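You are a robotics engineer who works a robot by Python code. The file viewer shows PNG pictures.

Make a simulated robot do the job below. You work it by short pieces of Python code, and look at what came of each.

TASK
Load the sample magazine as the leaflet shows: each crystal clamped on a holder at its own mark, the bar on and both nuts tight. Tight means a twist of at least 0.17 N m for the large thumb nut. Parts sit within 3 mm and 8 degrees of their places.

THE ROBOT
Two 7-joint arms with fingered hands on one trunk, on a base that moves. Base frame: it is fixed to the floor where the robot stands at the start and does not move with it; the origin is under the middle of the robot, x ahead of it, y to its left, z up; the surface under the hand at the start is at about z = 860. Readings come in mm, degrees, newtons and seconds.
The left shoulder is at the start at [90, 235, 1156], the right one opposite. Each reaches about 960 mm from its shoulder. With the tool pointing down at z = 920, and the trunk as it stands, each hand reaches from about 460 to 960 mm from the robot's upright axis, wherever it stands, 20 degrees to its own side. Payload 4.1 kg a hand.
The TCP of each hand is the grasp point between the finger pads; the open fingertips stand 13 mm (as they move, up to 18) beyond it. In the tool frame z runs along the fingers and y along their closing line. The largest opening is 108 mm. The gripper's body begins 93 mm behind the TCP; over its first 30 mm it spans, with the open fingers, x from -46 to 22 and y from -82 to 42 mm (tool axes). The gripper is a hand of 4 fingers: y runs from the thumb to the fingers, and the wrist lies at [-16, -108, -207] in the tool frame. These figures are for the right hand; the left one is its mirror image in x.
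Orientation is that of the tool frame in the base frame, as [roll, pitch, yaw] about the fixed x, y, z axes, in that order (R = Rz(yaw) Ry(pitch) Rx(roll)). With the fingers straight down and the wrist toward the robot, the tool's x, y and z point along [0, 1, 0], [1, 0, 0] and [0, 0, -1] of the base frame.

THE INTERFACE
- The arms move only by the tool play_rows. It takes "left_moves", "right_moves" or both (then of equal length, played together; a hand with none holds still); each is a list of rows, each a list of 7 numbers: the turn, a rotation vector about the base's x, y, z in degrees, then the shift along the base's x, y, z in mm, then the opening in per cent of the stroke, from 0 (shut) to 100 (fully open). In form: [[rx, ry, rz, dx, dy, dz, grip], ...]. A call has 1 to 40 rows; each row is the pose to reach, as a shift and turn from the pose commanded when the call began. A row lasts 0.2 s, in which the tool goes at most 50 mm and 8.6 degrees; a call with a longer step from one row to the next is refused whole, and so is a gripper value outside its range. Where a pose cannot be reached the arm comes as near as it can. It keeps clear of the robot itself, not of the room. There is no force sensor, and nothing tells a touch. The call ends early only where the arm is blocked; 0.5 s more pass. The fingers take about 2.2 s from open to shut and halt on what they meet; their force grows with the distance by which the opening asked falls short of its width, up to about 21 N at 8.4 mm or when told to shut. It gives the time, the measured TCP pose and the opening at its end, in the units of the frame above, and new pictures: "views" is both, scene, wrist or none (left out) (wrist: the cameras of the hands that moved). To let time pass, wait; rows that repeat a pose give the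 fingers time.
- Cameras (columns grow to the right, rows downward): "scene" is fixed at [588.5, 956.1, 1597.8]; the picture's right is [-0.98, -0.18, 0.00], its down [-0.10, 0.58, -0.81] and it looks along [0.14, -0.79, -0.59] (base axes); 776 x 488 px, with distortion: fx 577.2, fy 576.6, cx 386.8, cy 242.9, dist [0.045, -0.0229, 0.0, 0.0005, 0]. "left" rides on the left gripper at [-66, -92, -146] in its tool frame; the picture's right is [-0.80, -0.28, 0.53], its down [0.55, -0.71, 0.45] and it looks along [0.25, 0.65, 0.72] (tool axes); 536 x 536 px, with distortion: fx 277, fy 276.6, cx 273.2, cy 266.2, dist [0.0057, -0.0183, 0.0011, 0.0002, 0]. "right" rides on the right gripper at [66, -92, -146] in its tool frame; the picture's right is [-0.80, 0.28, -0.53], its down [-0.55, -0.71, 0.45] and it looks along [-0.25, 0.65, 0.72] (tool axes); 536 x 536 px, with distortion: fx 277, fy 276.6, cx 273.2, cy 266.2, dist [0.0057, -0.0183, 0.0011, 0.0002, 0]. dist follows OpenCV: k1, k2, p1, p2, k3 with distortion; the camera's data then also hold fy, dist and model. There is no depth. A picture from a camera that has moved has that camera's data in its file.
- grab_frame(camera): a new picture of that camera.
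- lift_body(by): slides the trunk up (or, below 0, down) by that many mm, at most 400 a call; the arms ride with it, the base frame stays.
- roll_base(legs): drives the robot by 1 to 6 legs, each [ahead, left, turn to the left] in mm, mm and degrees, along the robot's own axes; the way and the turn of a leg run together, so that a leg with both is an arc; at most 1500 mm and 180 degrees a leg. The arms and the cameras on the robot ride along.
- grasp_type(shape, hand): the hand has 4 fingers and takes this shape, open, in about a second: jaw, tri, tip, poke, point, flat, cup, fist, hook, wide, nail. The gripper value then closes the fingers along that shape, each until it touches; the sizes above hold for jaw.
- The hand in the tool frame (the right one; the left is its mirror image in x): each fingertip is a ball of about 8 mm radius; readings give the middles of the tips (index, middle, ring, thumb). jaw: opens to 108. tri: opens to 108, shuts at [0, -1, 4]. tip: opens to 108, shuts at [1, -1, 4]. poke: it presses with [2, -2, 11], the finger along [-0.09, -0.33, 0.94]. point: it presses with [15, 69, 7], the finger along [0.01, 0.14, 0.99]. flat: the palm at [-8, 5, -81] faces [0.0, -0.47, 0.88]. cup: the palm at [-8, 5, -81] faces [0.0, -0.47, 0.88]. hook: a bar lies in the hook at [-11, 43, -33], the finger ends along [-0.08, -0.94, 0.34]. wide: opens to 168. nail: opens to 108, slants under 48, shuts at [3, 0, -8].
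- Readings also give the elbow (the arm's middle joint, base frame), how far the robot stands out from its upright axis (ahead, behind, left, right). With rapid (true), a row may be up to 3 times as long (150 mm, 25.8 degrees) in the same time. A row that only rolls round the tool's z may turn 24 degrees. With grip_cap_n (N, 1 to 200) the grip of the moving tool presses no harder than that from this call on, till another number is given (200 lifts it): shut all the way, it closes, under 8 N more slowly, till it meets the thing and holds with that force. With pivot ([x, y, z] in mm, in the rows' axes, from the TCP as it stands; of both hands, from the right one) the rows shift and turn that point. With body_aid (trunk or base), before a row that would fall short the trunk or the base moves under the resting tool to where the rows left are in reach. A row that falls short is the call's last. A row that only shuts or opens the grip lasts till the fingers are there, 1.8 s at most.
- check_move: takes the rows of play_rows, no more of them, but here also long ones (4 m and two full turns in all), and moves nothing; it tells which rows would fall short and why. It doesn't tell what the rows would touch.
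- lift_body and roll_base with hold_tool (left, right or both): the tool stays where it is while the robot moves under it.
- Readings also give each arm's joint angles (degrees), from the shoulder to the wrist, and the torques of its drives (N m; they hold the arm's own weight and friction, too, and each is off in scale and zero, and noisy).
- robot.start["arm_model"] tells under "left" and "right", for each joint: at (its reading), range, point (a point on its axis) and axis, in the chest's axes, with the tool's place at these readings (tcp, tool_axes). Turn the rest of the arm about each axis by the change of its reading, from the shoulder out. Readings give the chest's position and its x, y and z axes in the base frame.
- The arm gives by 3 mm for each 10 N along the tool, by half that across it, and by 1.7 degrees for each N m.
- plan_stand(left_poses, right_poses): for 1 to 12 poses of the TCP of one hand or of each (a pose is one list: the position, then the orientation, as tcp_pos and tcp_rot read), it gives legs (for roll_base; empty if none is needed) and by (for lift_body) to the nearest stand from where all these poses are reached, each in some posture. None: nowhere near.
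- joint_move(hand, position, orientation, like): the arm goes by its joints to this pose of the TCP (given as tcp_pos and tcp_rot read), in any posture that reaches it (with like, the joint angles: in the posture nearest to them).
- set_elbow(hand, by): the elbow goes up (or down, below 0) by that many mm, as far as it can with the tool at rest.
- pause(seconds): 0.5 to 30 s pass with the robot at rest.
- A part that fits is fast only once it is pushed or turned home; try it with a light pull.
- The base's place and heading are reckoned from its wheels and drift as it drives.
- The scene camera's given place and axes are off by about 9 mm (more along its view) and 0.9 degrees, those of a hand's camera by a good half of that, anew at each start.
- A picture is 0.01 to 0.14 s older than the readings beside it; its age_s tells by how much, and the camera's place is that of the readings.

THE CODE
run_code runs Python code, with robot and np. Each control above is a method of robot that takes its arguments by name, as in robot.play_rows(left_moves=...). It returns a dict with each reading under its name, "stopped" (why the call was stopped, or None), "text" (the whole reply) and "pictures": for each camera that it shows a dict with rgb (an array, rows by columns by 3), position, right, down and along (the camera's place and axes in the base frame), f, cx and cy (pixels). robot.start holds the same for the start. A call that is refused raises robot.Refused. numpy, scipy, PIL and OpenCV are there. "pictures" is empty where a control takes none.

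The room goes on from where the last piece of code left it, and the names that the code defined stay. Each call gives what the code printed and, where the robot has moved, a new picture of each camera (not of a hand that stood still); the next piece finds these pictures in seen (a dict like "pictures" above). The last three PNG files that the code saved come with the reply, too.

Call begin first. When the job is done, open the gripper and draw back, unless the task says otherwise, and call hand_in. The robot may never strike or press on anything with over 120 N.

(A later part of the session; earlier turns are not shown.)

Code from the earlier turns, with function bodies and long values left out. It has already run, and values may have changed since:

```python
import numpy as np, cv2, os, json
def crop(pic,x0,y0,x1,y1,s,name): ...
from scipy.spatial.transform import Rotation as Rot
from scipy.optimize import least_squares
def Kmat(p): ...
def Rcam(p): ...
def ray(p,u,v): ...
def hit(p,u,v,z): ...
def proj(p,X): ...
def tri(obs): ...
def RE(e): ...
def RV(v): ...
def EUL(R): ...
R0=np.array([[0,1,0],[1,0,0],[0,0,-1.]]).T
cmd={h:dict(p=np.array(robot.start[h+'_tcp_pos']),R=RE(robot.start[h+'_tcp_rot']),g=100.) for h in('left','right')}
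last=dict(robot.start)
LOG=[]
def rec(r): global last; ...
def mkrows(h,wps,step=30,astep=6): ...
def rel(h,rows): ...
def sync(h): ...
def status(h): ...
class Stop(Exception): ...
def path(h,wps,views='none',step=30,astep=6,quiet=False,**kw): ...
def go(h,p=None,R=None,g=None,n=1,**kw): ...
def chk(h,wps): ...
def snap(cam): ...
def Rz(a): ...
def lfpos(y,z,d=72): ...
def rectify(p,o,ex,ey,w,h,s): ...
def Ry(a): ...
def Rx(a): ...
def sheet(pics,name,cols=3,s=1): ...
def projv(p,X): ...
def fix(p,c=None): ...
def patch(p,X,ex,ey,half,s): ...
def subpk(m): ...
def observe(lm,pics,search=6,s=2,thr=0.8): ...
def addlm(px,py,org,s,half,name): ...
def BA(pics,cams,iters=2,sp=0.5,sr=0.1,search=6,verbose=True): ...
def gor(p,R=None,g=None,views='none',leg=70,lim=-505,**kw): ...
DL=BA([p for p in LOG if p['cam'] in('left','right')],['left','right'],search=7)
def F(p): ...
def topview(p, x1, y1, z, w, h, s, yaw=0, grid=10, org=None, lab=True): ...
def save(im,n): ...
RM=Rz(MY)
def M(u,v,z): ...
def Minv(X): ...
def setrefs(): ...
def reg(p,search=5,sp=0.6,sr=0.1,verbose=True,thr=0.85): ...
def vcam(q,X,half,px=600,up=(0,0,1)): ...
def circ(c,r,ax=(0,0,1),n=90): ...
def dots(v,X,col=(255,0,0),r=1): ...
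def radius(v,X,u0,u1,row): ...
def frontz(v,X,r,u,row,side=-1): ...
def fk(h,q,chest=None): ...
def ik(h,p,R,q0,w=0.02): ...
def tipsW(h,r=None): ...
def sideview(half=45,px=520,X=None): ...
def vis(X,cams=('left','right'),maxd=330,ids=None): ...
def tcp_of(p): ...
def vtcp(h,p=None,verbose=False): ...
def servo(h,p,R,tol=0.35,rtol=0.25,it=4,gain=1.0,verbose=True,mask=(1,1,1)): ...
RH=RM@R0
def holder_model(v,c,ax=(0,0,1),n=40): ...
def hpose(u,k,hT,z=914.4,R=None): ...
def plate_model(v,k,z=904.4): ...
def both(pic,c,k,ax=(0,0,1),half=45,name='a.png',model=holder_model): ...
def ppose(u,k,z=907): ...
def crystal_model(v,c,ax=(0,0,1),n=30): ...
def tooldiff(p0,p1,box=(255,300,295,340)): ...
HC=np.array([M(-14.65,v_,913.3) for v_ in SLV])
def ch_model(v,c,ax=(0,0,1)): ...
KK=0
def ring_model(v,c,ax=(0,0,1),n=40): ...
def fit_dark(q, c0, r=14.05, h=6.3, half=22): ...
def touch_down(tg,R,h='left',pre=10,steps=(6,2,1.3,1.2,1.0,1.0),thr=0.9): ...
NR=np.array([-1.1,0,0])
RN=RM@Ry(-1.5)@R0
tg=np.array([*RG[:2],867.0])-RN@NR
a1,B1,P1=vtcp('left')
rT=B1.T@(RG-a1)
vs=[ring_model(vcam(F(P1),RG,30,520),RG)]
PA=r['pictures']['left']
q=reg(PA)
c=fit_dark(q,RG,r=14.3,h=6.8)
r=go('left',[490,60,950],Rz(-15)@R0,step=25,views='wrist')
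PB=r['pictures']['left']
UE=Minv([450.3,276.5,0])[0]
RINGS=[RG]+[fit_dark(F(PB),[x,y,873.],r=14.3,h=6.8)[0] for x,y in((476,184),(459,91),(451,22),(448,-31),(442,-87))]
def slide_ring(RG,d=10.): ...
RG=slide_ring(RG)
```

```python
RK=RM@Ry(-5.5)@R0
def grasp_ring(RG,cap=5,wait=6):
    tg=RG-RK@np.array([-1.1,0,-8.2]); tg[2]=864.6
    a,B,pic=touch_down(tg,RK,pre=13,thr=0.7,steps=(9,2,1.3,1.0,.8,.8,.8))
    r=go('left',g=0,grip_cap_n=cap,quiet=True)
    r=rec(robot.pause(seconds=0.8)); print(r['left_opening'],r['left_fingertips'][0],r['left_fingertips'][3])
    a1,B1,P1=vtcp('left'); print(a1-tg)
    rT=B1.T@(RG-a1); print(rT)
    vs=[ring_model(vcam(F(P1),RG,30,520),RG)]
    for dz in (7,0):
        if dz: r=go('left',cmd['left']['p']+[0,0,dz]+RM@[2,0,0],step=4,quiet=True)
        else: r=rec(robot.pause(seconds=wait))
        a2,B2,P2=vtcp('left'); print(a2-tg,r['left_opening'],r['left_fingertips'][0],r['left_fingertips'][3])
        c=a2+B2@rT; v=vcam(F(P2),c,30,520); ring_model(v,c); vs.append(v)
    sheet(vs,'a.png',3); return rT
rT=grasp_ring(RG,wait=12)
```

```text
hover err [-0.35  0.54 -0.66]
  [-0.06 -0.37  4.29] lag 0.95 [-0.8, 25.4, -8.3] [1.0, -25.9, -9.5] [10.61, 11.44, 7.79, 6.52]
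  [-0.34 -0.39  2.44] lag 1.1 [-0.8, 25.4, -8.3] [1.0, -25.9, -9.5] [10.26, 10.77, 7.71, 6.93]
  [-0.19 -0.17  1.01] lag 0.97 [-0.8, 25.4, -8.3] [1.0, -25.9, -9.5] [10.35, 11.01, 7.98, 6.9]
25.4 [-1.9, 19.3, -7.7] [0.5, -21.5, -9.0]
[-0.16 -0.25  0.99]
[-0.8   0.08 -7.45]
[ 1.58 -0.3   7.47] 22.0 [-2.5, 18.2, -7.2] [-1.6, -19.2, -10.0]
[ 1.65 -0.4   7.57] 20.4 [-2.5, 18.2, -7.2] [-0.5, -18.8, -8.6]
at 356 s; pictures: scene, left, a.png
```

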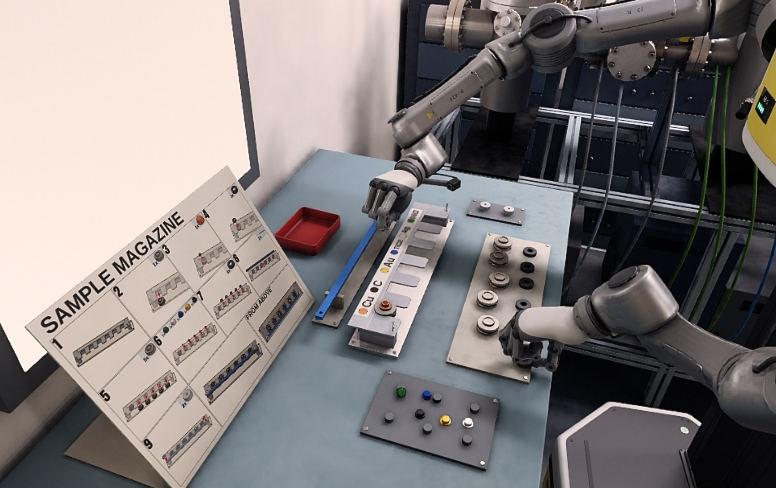

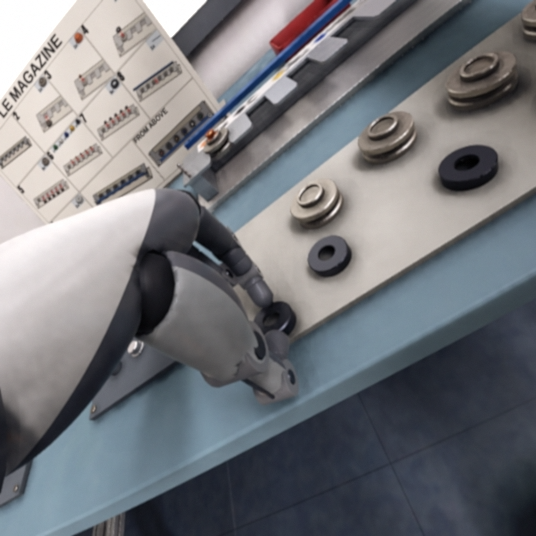

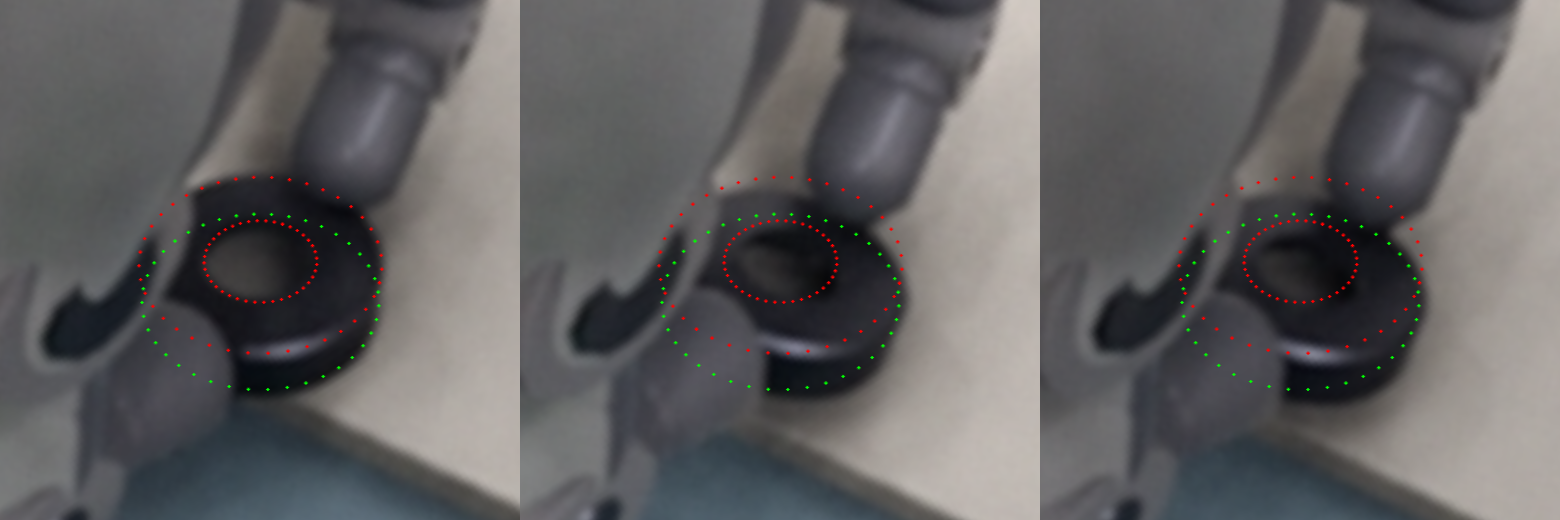

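```python
go('left',cmd['left']['p']+[0,0,-5]+RM@[-1.5,0,0],step=1.5,quiet=True)
go('left',g=32,quiet=True)
r=go('left',cmd['left']['p']+[0,0,26],step=8,views='wrist',quiet=True); q=reg(r['pictures']['left'])
c=fit_dark(q,RG,r=14.3,h=6.8); print(c,'inside edge',Minv(c[0])[0]-UE); RG=c[0]
def touch_down(tg,R,h='left',pre=10,press=1.5):
    go(h,tg+[0,0,pre+2],R,step=12,quiet=True)
    a,B,pic=servo(h,tg+[0,0,pre],R,tol=0.55,rtol=0.5,it=3,gain=0.8,verbose=False)
    go(h,cmd[h]['p']-[0,0,pre-3],step=3,quiet=True); a,B,pic=vtcp(h)
    go(h,cmd[h]['p']+(tg+[0,0,1.5]-a)*[.6,.6,1],n=2,quiet=True); a,B,pic=vtcp(h); print('  near',a-tg)
    go(h,cmd[h]['p']+[0,0,tg[2]-a[2]-press],step=1.2,quiet=True); a,B,pic=vtcp(h)
    print('  down',a-tg,last[h+'_fingertips'][0],last[h+'_fingertips'][3],last[h+'_joint torques'][:4])
    return a,B,pic
def grasp_ring(RG,cap=4,wait=6,press=1.5):
    tg=RG-RK@np.array([-1.1,0,-8.2]); tg[2]=864.4
    a,B,pic=touch_down(tg,RK,pre=13,press=press)
    r=go('left',g=0,grip_cap_n=cap,quiet=True)
    r=rec(robot.pause(seconds=0.8)); print(r['left_opening'],r['left_fingertips'][0],r['left_fingertips'][3])
    a1,B1,P1=vtcp('left'); print(a1-tg)
    rT=B1.T@(RG-a1); print(rT)
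    vs=[ring_model(vcam(F(P1),RG,30,520),RG)]
    for dz in (8,0):
        if dz: r=go('left',cmd['left']['p']+[0,0,dz],step=8,quiet=True)
        else: r=rec(robot.pause(seconds=wait))
        a2,B2,P2=vtcp('left'); print(a2-tg,r['left_opening'],r['left_fingertips'][0],r['left_fingertips'][3])
        c=a2+B2@rT; v=vcam(F(P2),c,30,520); ring_model(v,c); vs.append(v)
    sheet(vs,'a.png',3); return rT
assert 6<Minv(RG)[0]-UE<13
rT=grasp_ring(RG,wait=12)
```

```text
reg 187 32 rms 0.07 [-0.03  0.03 -0.2   0.    0.02 -0.06]
(array([456.24, 238.97, 873.  ]), np.float64(0.3), 77, 0.12) inside edge 11.007415869191163
  near [0.08 0.33 1.37]
  down [-0.05 -0.11  0.26] [-1.1, 25.0, -8.5] [0.9, -24.7, -8.3] [8.69, 10.28, 6.46, 6.58]
25.9 [-1.1, 22.0, -8.0] [0.0, -19.0, -8.5]
[ 0.34 -0.48  0.53]
[-0.68 -0.39 -8.14]
[-0.39  0.08  7.23] 23.9 [-1.8, 19.7, -8.5] [-1.1, -18.1, -9.2]
[-0.09 -0.32  7.11] 21.5 [-2.6, 19.0, -8.2] [-1.1, -18.1, -9.2]
at 381 s; pictures: scene, a.png
```

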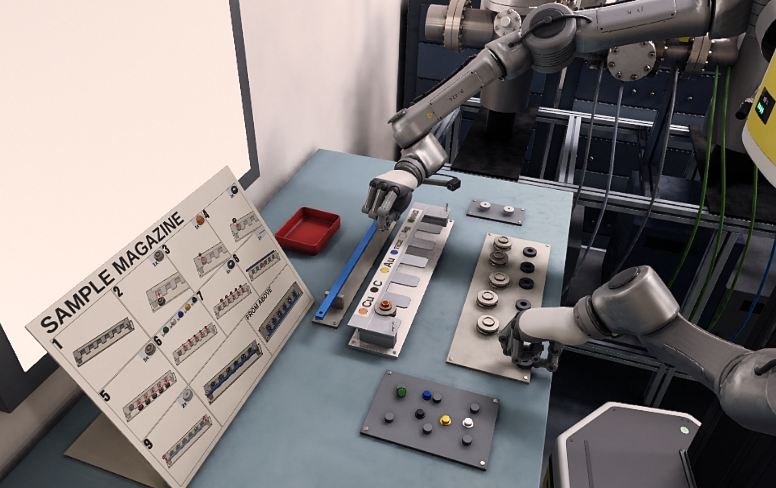

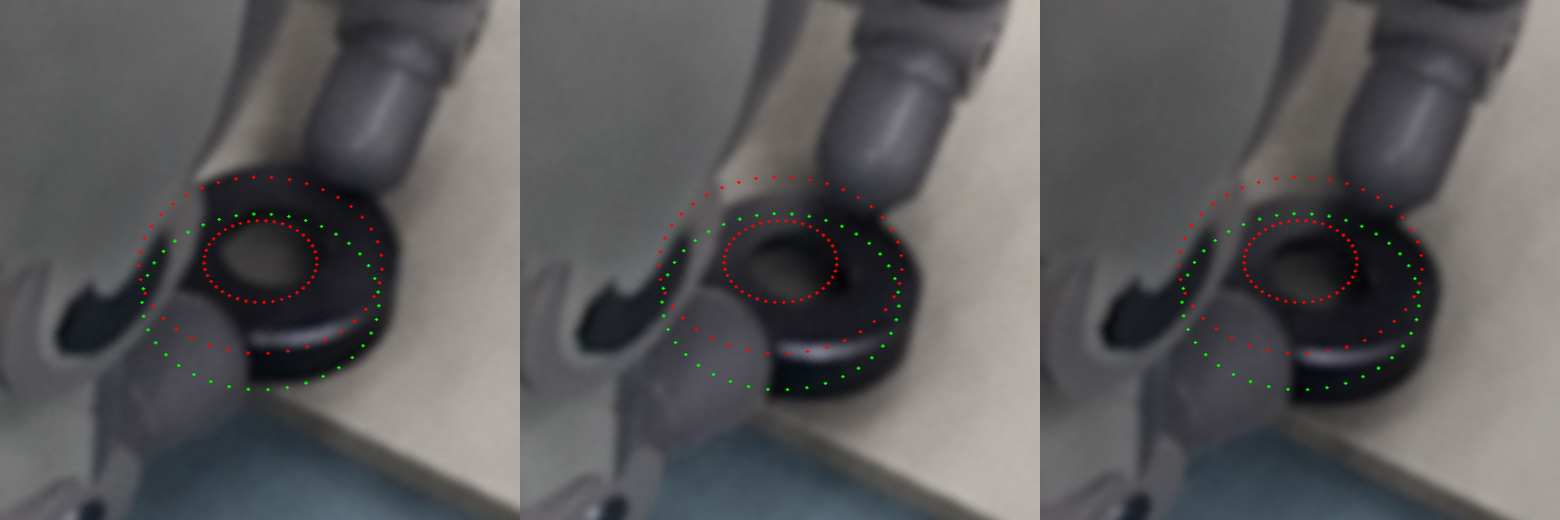

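```python
def ringview(p,half=26,px=520):
    a,B,_=vtcp('left',p); c=a+B@rT; return ring_model(vcam(F(p),c,half,px),c)
vs=[ringview(snap('left'))]
p0=cmd['left']['p']+RM@[45,0,3]
go('left',p0,step=10,quiet=True)
path('left',[dict(p=p0+d) for d in ([15,0,0],[-15,0,0],[0,0,12],[0,0,0],[0,10,0],[0,-10,0],[0,0,0])],step=30)
vs.append(ringview(snap('left'))); print(last['left_fingertips'][0],last['left_fingertips'][3])
rec(robot.pause(seconds=30)); vs.append(ringview(snap('left'))); print(last['left_opening'],last['left_fingertips'][0],last['left_fingertips'][3])
sheet(vs,'a.png')
```

```text
left t 384.3 p [502.1 234.6 873.6] err [-1.98  0.69  0.91] rerr [-0.07  0.21 -0.05] open 20.3 q [40.2, 64.2, -93.9, 120.7, -9.6, -56.4, 101.7]
[-2.1, 20.1, -6.4] [-1.1, -18.1, -9.2]
21.6 [-2.1, 20.2, -7.4] [-1.1, -18.1, -9.2]
at 414 s; pictures: scene, left, a.png
```

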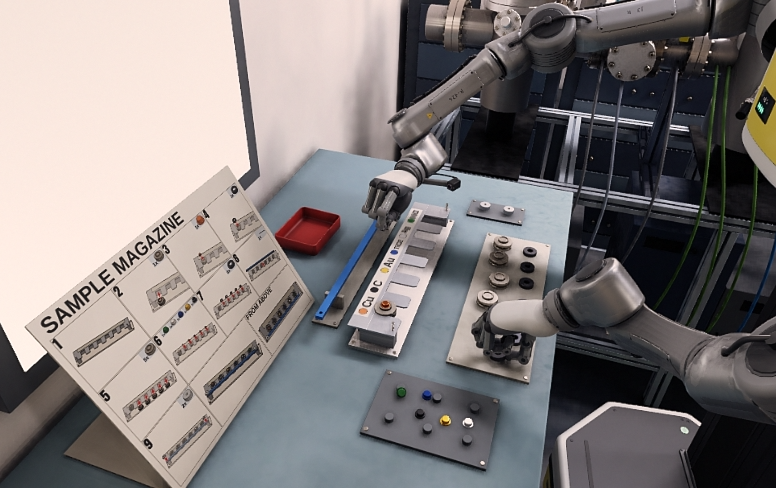

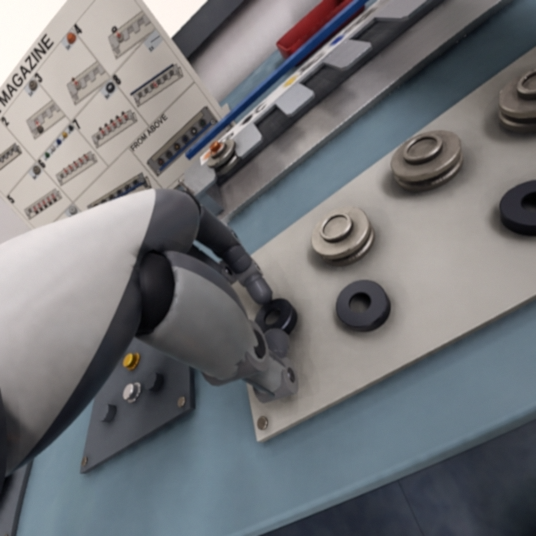

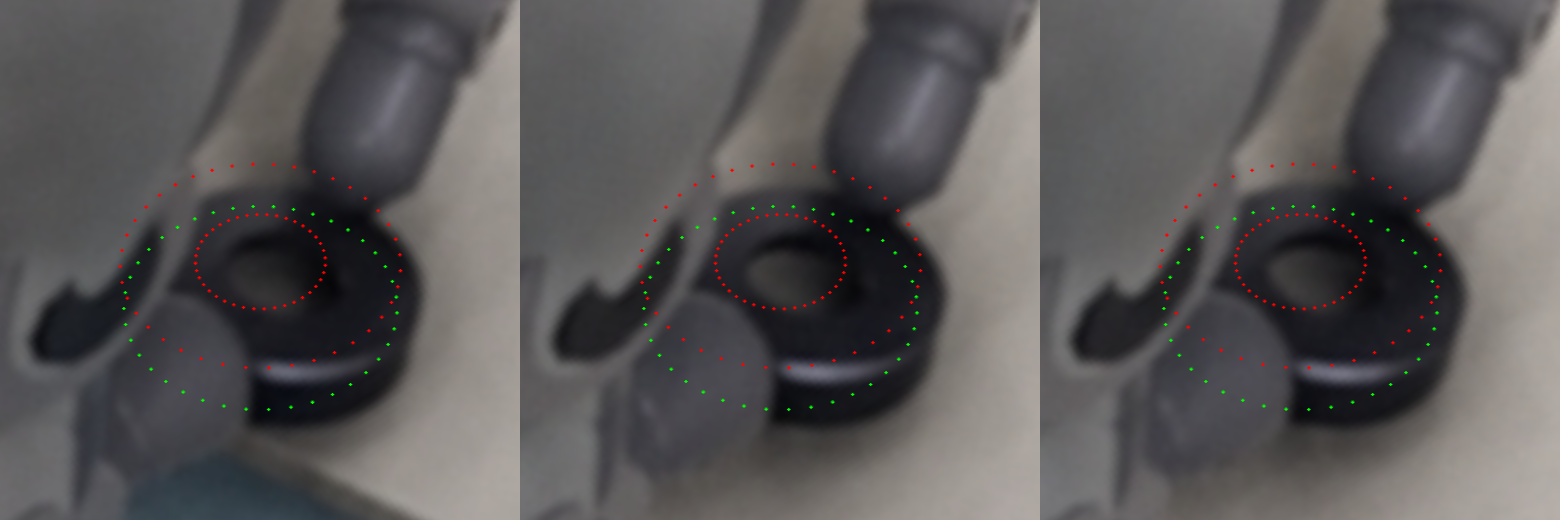

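```python
go('left',[600,215,885],step=15,quiet=True)
go('left',[640,203,938],step=12,quiet=True)
go('left',HC[0]+[0,0,28]-RK@rT,step=12)
a,B,pic=vtcp('left')
vs=both(pic,a+B@rT,None,half=28,model=ring_model)
```

```text
left t 419.1 p [707.3 192.3 934.2] err [-1.08  0.28  0.97] rerr [ 0.03  0.2  -0.15] open 21.6 q [60.8, 52.0, -91.6, 97.7, 19.7, -45.8, 88.2]
reg 201 5 rms 0.09 [-0.37 -0.22  1.05 -0.13  0.05 -0.02]
at 419 s; pictures: scene, left, a.png
```

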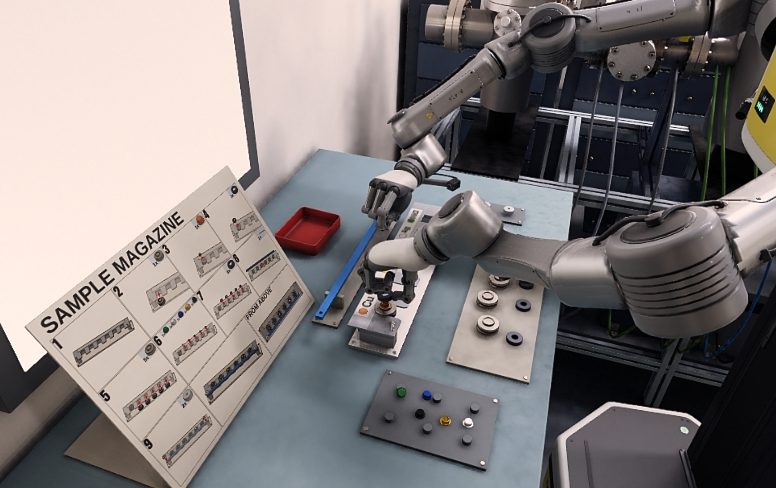

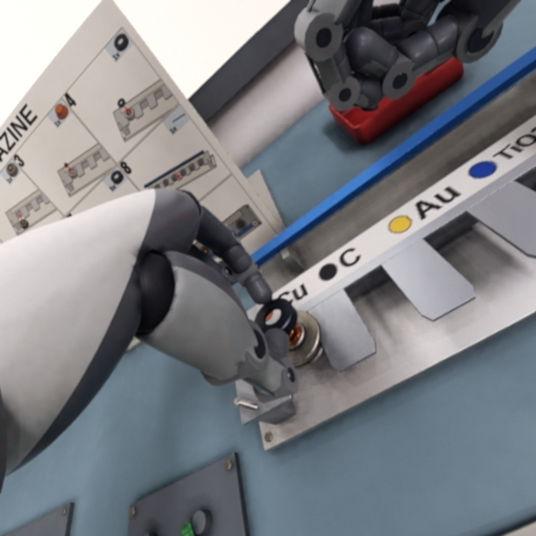

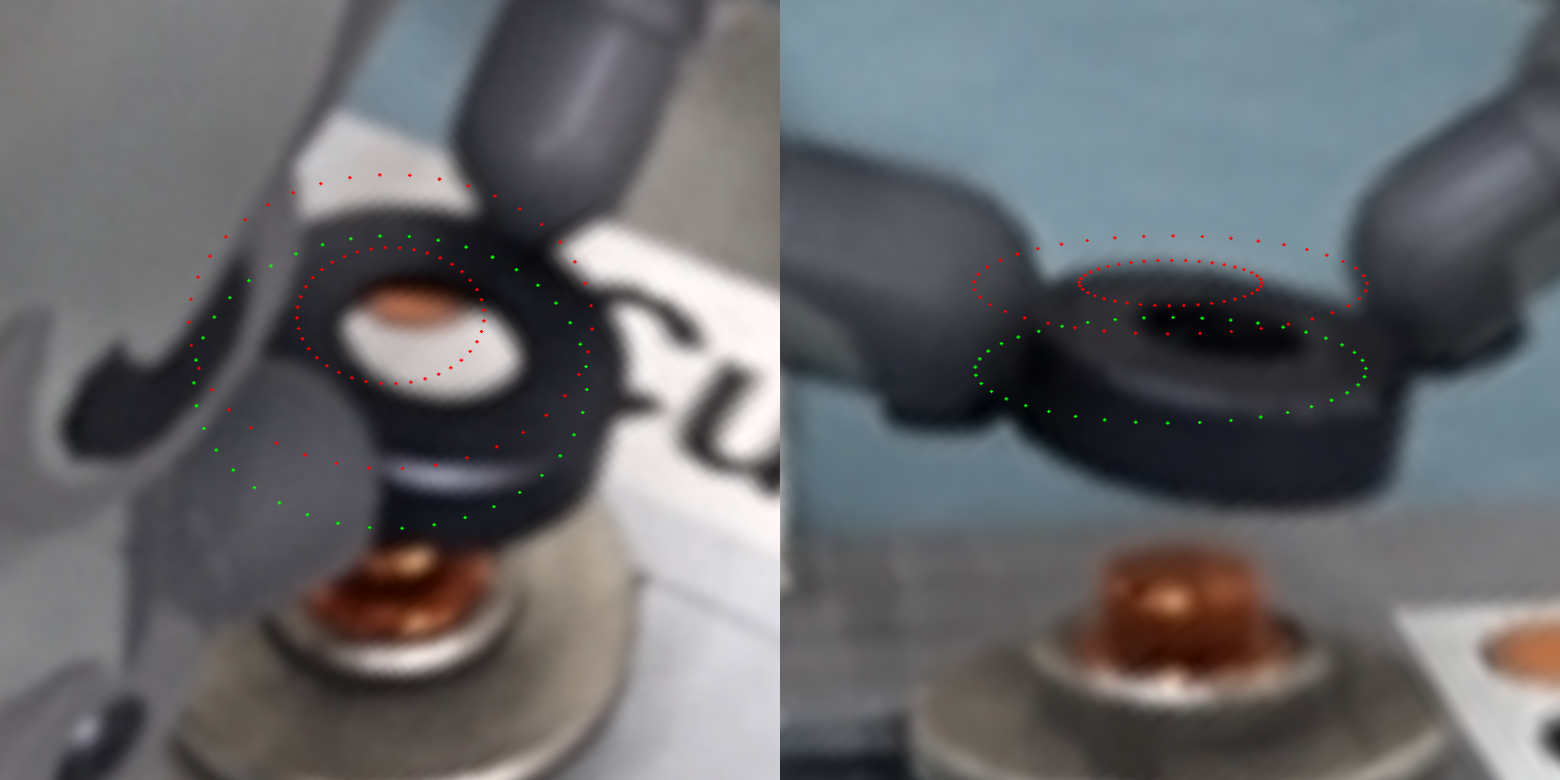

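```python
def axis_of(t): a=np.array([t[0],t[1],1.]); return a/np.linalg.norm(a)
def fit_cyl(pics,c0,t0,excl,r=14.3,h=7.0,hole=6.5,sign=1,srch=(2.2,1.2,0.8,0.8),exang=48,half=26,chan=None,name='a.png',ch=0.45,free=None):
    # dark (sign=1) or bright (sign=-1) cylinder; c = centre of the top face; excl = direction of the pinch
    x=np.array([*c0,*t0],float); V=[vcam(F(p),np.array(c0)-[0,0,h/2],half,520) for p in pics]; s_=520/2/half
    G=[cv2.GaussianBlur(v['rgb'].astype(np.float32).mean(2) if chan is None else v['rgb'][...,chan].astype(np.float32),(0,0),2) for v in V]
    def rim(x):
        ax=axis_of(x[3:5]); c=x[:3]; return np.vstack([circ(c-ax*ch,r,ax,120),circ(c,r-ch,ax,120),circ(c-ax*(h-ch),r,ax,120),circ(c-ax*h,r-ch,ax,120)])
    for sr in srch:
        E=[]
        for k,(v,g) in enumerate(zip(V,G)):
            P3=rim(x); P2=projv(v,P3); ax=axis_of(x[3:5])
            for th in np.arange(0,360,6):
                nn=np.array([np.cos(np.radians(th)),np.sin(np.radians(th))]); j=(P2@nn).argmax(); d3=P3[j]-x[:3]; d3-=ax*(d3@ax); d3/=np.linalg.norm(d3)
                if excl is not None and abs(d3@excl)>np.cos(np.radians(exang)): continue
                E.append([k,0,nn,P2[j],1])
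            if hole and abs(v['along']@ax)>0.5:
                H2=projv(v,circ(x[:3],hole,ax,120))
                for th in np.arange(5,180,8):
                    nn=np.array([np.cos(np.radians(th)),np.sin(np.radians(th))]); E.append([k,1,nn,H2[(H2@nn).argmax()],-1])
        O=[]
        for k,typ,nn,P,sg in E:
            s=np.arange(-sr*s_,sr*s_+.1,.5); Q=(P+s[:,None]*nn).astype(np.float32); pr=cv2.remap(G[k],Q[None,:,0],Q[None,:,1],cv2.INTER_LINEAR)[0]
            d=np.gradient(pr)*sg*sign; j=d.argmax()
            if d[j]>0.35 and 0<j<len(s)-1: O.append((k,typ,nn,Q[j],min(1,d[j]/1.5)))
        def f(y):
            out=[];P3=rim(y); H3=circ(y[:3],hole or 1,axis_of(y[3:5]),120); PP=[(projv(v,P3),projv(v,H3)) for v in V]
            for k,typ,nn,Q,w in O: out.append(w*(Q@nn-(PP[k][typ]@nn).max())/s_/0.15)
            return np.concatenate([out,(y[:3]-c0)/3,(y[3:5]-t0)/0.15])
        x=least_squares(f,x,loss='soft_l1',f_scale=1,x_scale=[1,1,1,.05,.05]).x
    res=f(x)[:-5]
    for k,v in enumerate(V):
        ax=axis_of(x[3:5]); dots(v,circ(x[:3],r,ax,50)); dots(v,circ(x[:3]-ax*h,r,ax,50),(0,255,0))
        if hole: dots(v,circ(x[:3],hole,ax,30))
        for o_ in O:
            if o_[0]==k: cv2.circle(v['rgb'],tuple(np.round(o_[3]).astype(int).tolist()),1,(255,255,0),-1)
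    if name: sheet(V,name,len(V),1.5 if len(V)<3 else 1)
    print('fit',x[:3],'tilt u,v',np.degrees(RM.T@axis_of(x[3:5]))[:2],'n',len(O),'med',round(float(np.median(np.abs(res)))*.15,2))
    return x[:3],axis_of(x[3:5])
X,e=tri([(vs[0],432,340),(vs[1],443,328)]); print(X,e)
c,ax=fit_cyl([pic,LOG[201]],X,(RM@[0.19,0,0])[:2],RM[:,0])
```

```text
[708.96 188.82 938.03] [[3.5, -8.7], [-7.1, 6.1]]
fit [709.17 188.99 937.55] tilt u,v [ 9.1  -7.06] n 57 med 0.14
at 419 s; pictures: a.png
```

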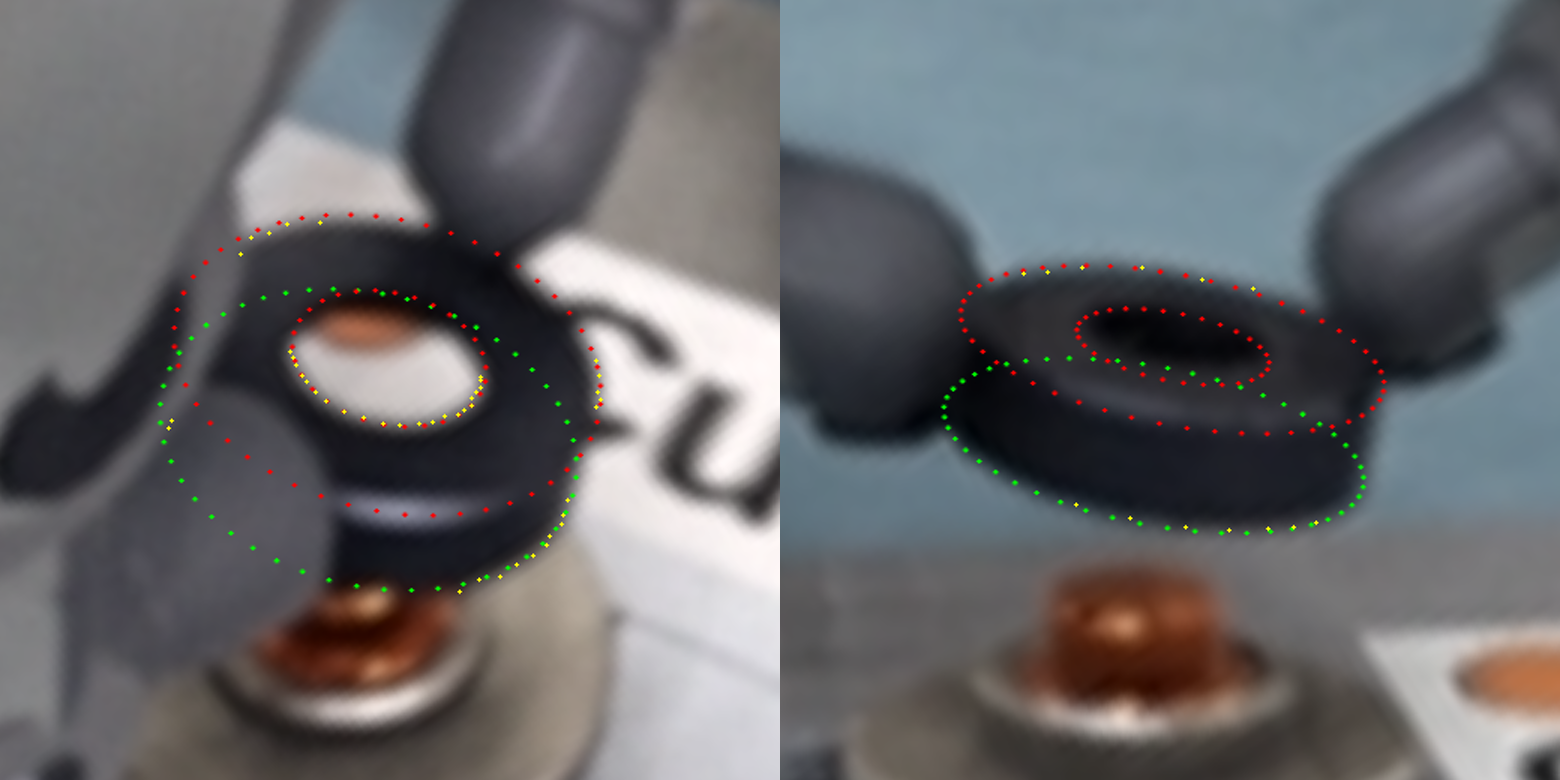

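```python
def level(ax):
    w=np.cross(ax,[0,0,1.]); s=np.linalg.norm(w); return np.eye(3) if s<1e-9 else Rot.from_rotvec(w/s*np.arcsin(s)).as_matrix()
def place_cmd(a,B,c,ax,target,step=4,h='left',gain=1.0):
    Lv=level(ax); Bn=Lv@B; an=np.array(target)-Bn@(B.T@(c-a))
    go(h,cmd[h]['p']+(an-a)*gain,Lv@cmd[h]['R'],step=step,astep=2,quiet=True); return an,Bn
def refit(cT_,axT,name='a.png',**kw):
    a,B,pic=vtcp('left'); pr=snap('right'); reg(pr,verbose=False)
    c0=a+B@cT_; a0=B@axT; c,ax=fit_cyl([pic,pr],c0,a0[:2]/a0[2],B[:,1],name=name,**kw)
    return a,B,c,ax,B.T@(c-a),B.T@ax
rT=B.T@(c-a); axT=B.T@ax
an,Bn=place_cmd(a,B,c,ax,HC[0]+[0,0,16])
servo('left',an,Bn,tol=0.5,rtol=0.5,it=2,gain=0.8)
a,B,c,ax,rT,axT=refit(rT,axT); print(c-HC[0],rT)
```

```text
servo 0 err [ 1.12  0.   -0.51] [ 0.09  0.01 -0.07]
  servo 1 err [-0.48  0.29  0.03] [ 0.12 -0.01 -0.06]
fit [707.55 191.19 929.41] tilt u,v [0.51 0.08] n 54 med 0.11
[ 0.42 -0.32 16.11] [-2.49  2.39 -4.07]
at 422 s; pictures: scene, left, a.png
```

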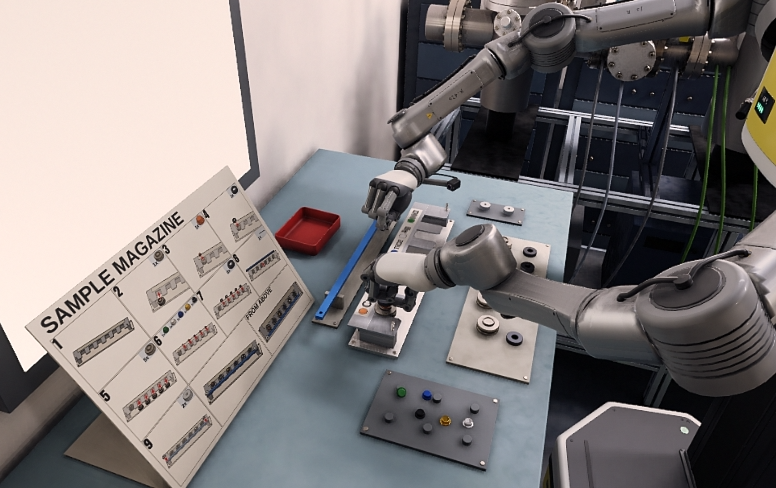

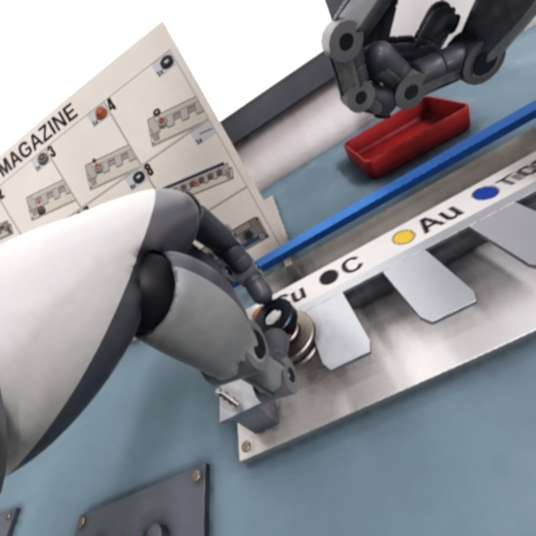

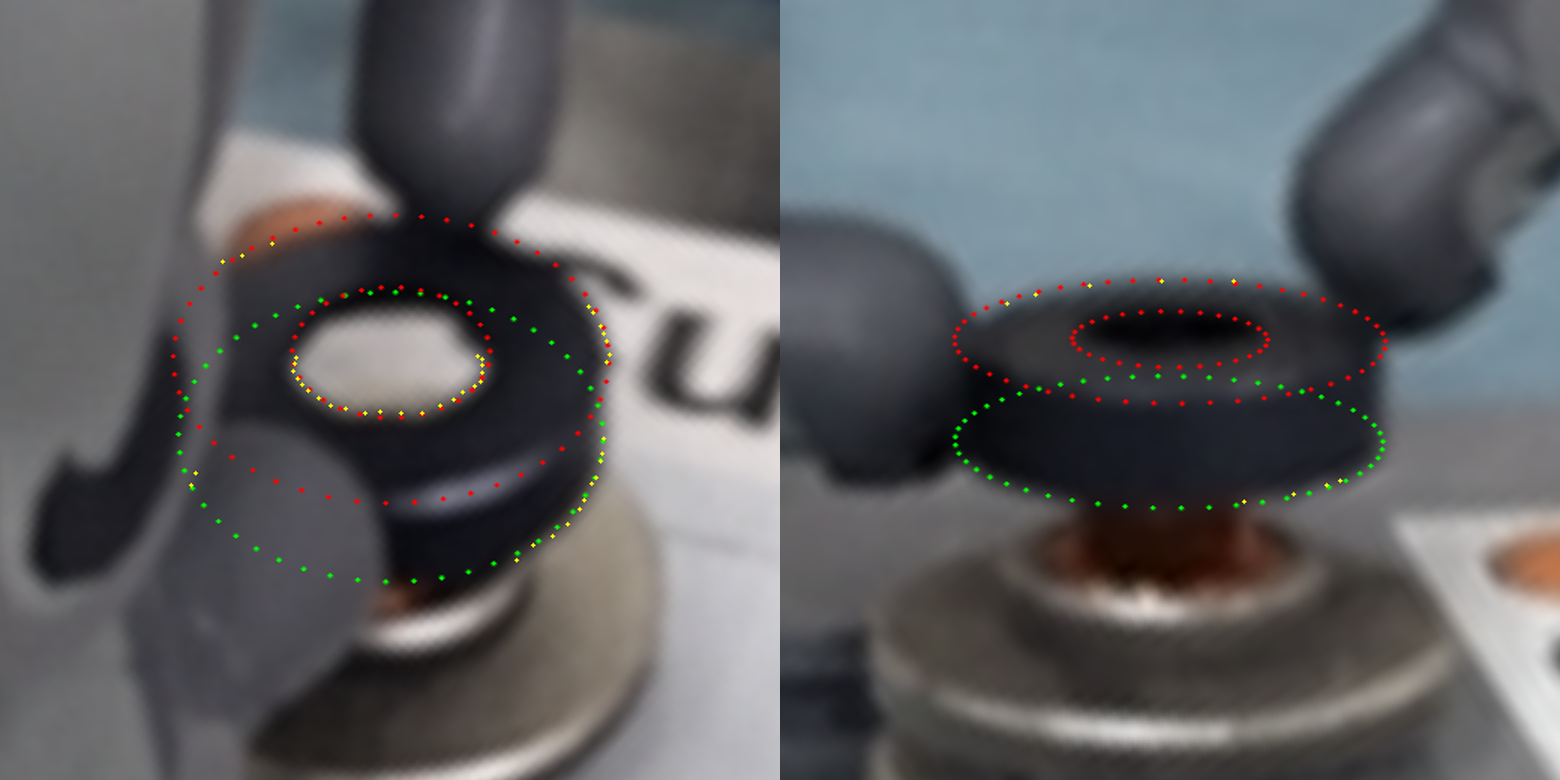

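```python
an=HC[0]+[0,0,9]-Bn@rT
go('left',cmd['left']['p']+(an-a),step=2,quiet=True)
a,B,pic=servo('left',an,Bn,tol=0.35,rtol=0.8,it=4,gain=0.7,mask=(1,1,0.5))
go('left',cmd['left']['p']+[0,0,-4],step=1,quiet=True)
a,B,c,ax,rT2,axT2=refit(rT,axT); print(c-HC[0],rT2,last['left_fingertips'][0],last['left_fingertips'][3],last['left_joint torques'])
```

```text
servo 0 err [ 0.56 -0.61 -0.28] [ 0.11 -0.   -0.06]
  servo 1 err [ 0.13 -0.44 -0.12] [ 0.1  -0.02 -0.07]
  servo 2 err [-0.11 -0.22 -0.02] [ 0.1  -0.02 -0.07]
fit [707.33 190.4  918.52] tilt u,v [ 6.64 -3.34] n 58 med 0.27
[ 0.21 -1.1   5.22] [-3.04  2.89 -4.49] [-2.1, 20.2, -7.4] [-1.1, -18.1, -9.2] [20.5, 10.29, 12.45, 2.76, -0.76, 0.26, 0.05]
at 425 s; pictures: scene, left, a.png
```

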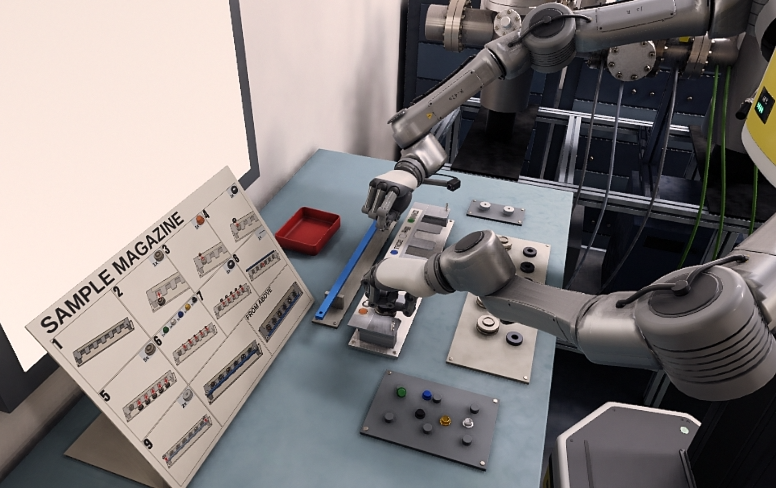

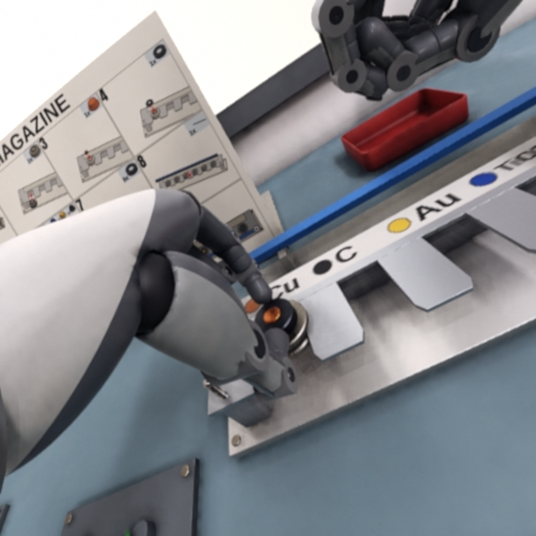

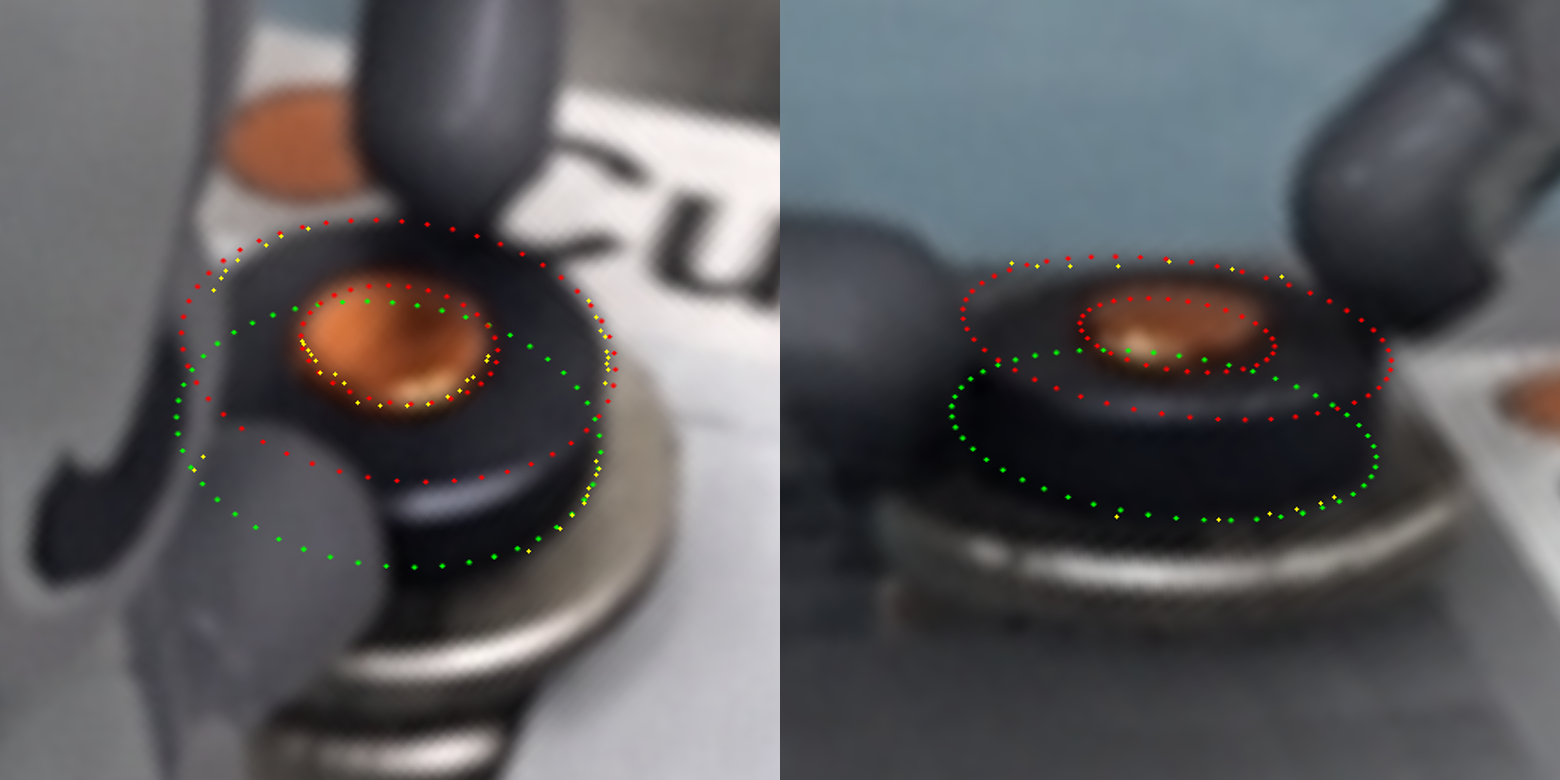

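```python
go('left',cmd['left']['p']+[0,0,-0.8],n=2,quiet=True)
r=go('left',g=29); print(r['left_fingertips'][0],r['left_fingertips'][3])
go('left',cmd['left']['p']+[0,0,16],step=4,quiet=True)
go('left',HC[0]+[0,15,42],RH,step=12,astep=4)
a,B,pic=vtcp('left')
def seat_model(v,c,ax=(0,0,1)):
    dots(v,circ(HC[KK]+[0,0,2.9],14.3,n=40)); dots(v,circ(HC[KK]+[0,0,5.9],6,n=24),(0,255,0)); dots(v,circ(HC[KK]+[0,0,-4.2],20,n=40),(0,255,255)); return v
vs=both(pic,HC[0]+[0,0,8],None,half=24,model=seat_model)
```

```text
left t 427.2 p [706.  193.7 913.7] err [-1.92  0.2   1.85] rerr [-0.2   0.14 -0.19] open 30.6 q [48.8, 52.2, -83.1, 93.9, -0.5, -37.1, 98.8]
[-0.8, 22.5, -6.7] [0.4, -24.0, -9.0]
left t 429.8 p [704.7 206.  955.3] err [-2.43 -0.5   0.  ] rerr [-0.01 -0.1   0.35] open 31.0 q [67.9, 54.7, -96.2, 99.9, 31.5, -45.1, 84.4]
reg 212 5 rms 0.09 [-0.4  -0.22  0.98 -0.12  0.04 -0.02]
at 430 s; pictures: scene, left, a.png
```

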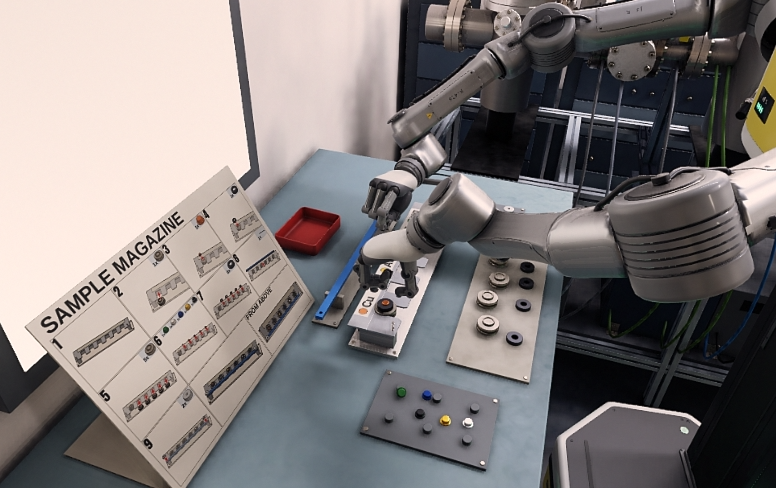

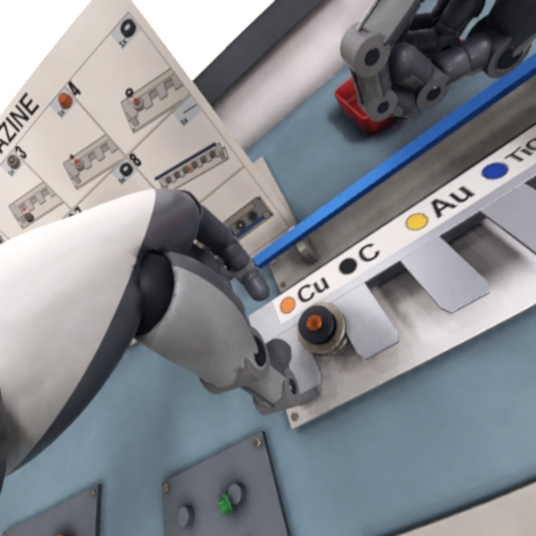

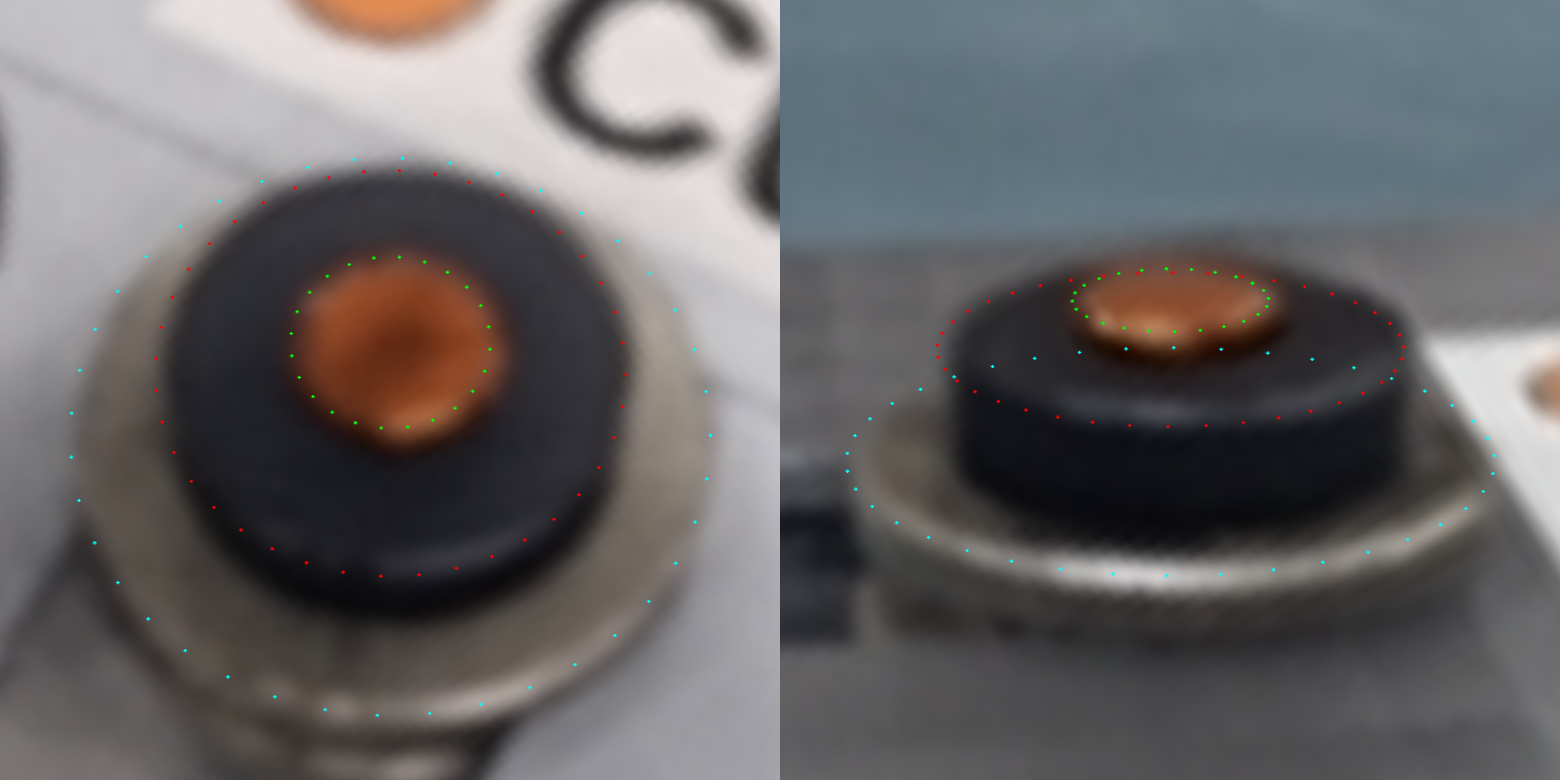

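```python
def jac(h):
    q=np.array(last[h+'_joint angles']); p,R,_=fk(h,q); J=[]
    for j in range(7):
        d=q.copy(); d[j]+=0.05; p2,R2,_=fk(h,d); J.append(np.concatenate([(p2-p)/1000,Rot.from_matrix(R2@R.T).as_rotvec()])/np.radians(0.05))
    return np.array(J)
def force(h,t0):
    J=jac(h); dt=np.array(last[h+'_joint torques'])-t0; w=1/np.array([1,.8,.6,.6,.15,.15,.06])
    return np.linalg.lstsq(J[:,:3]*w[:,None],-dt*w,rcond=None)[0]
B0=snap('right'); reg(B0,verbose=False)
go('left',g=12,quiet=True)
tg=HC[0]+[0,0,3.9+1.0]-RN@np.array([-2,0.3,0])
go('left',tg+[0,0,8],RN,step=10,quiet=True)
a,B,pic=servo('left',tg+[0,0,4],RN,tol=0.5,rtol=0.6,it=3,gain=0.8,verbose=False); t0=np.array(last['left_joint torques'])
vs=[]
for dz in (4,2,2,2,2):
    go('left',cmd['left']['p']-[0,0,dz],step=1.5,quiet=True); a,B,pic=vtcp('left')
    print(a-tg,last['left_fingertips'][0],last['left_fingertips'][3],force('left',t0))
    pr=snap('right'); DL[pr['id']]=DL[B0['id']]; vs.append(seat_model(vcam(F(pr),HC[0]+[0,0,3],24,520),None))
vs=[seat_model(vcam(F(B0),HC[0]+[0,0,3],24,520),None)]+vs
sheet(vs,'a.png')
```

```text
[0.18 0.42 0.36] [-2.3, 15.8, -8.4] [-0.7, -15.1, -9.2] [-2.25  0.8   2.19]
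[ 0.08  0.37 -1.08] [-2.3, 15.8, -8.4] [-0.7, -15.1, -9.2] [-1.1   0.74  3.34]
[ 0.54  0.42 -1.42] [-2.4, 13.3, -7.8] [-0.7, -15.1, -9.2] [-1.69  1.58  6.7 ]
[ 1.1   0.25 -1.33] [-1.3, 12.8, -7.5] [-0.7, -15.1, -9.2] [1.69 0.3  8.64]
[ 1.08  0.21 -1.16] [-1.3, 12.8, -7.5] [-1.2, -14.2, -9.4] [-2.39  1.55 15.  ]
at 438 s; pictures: scene, left, a.png
```

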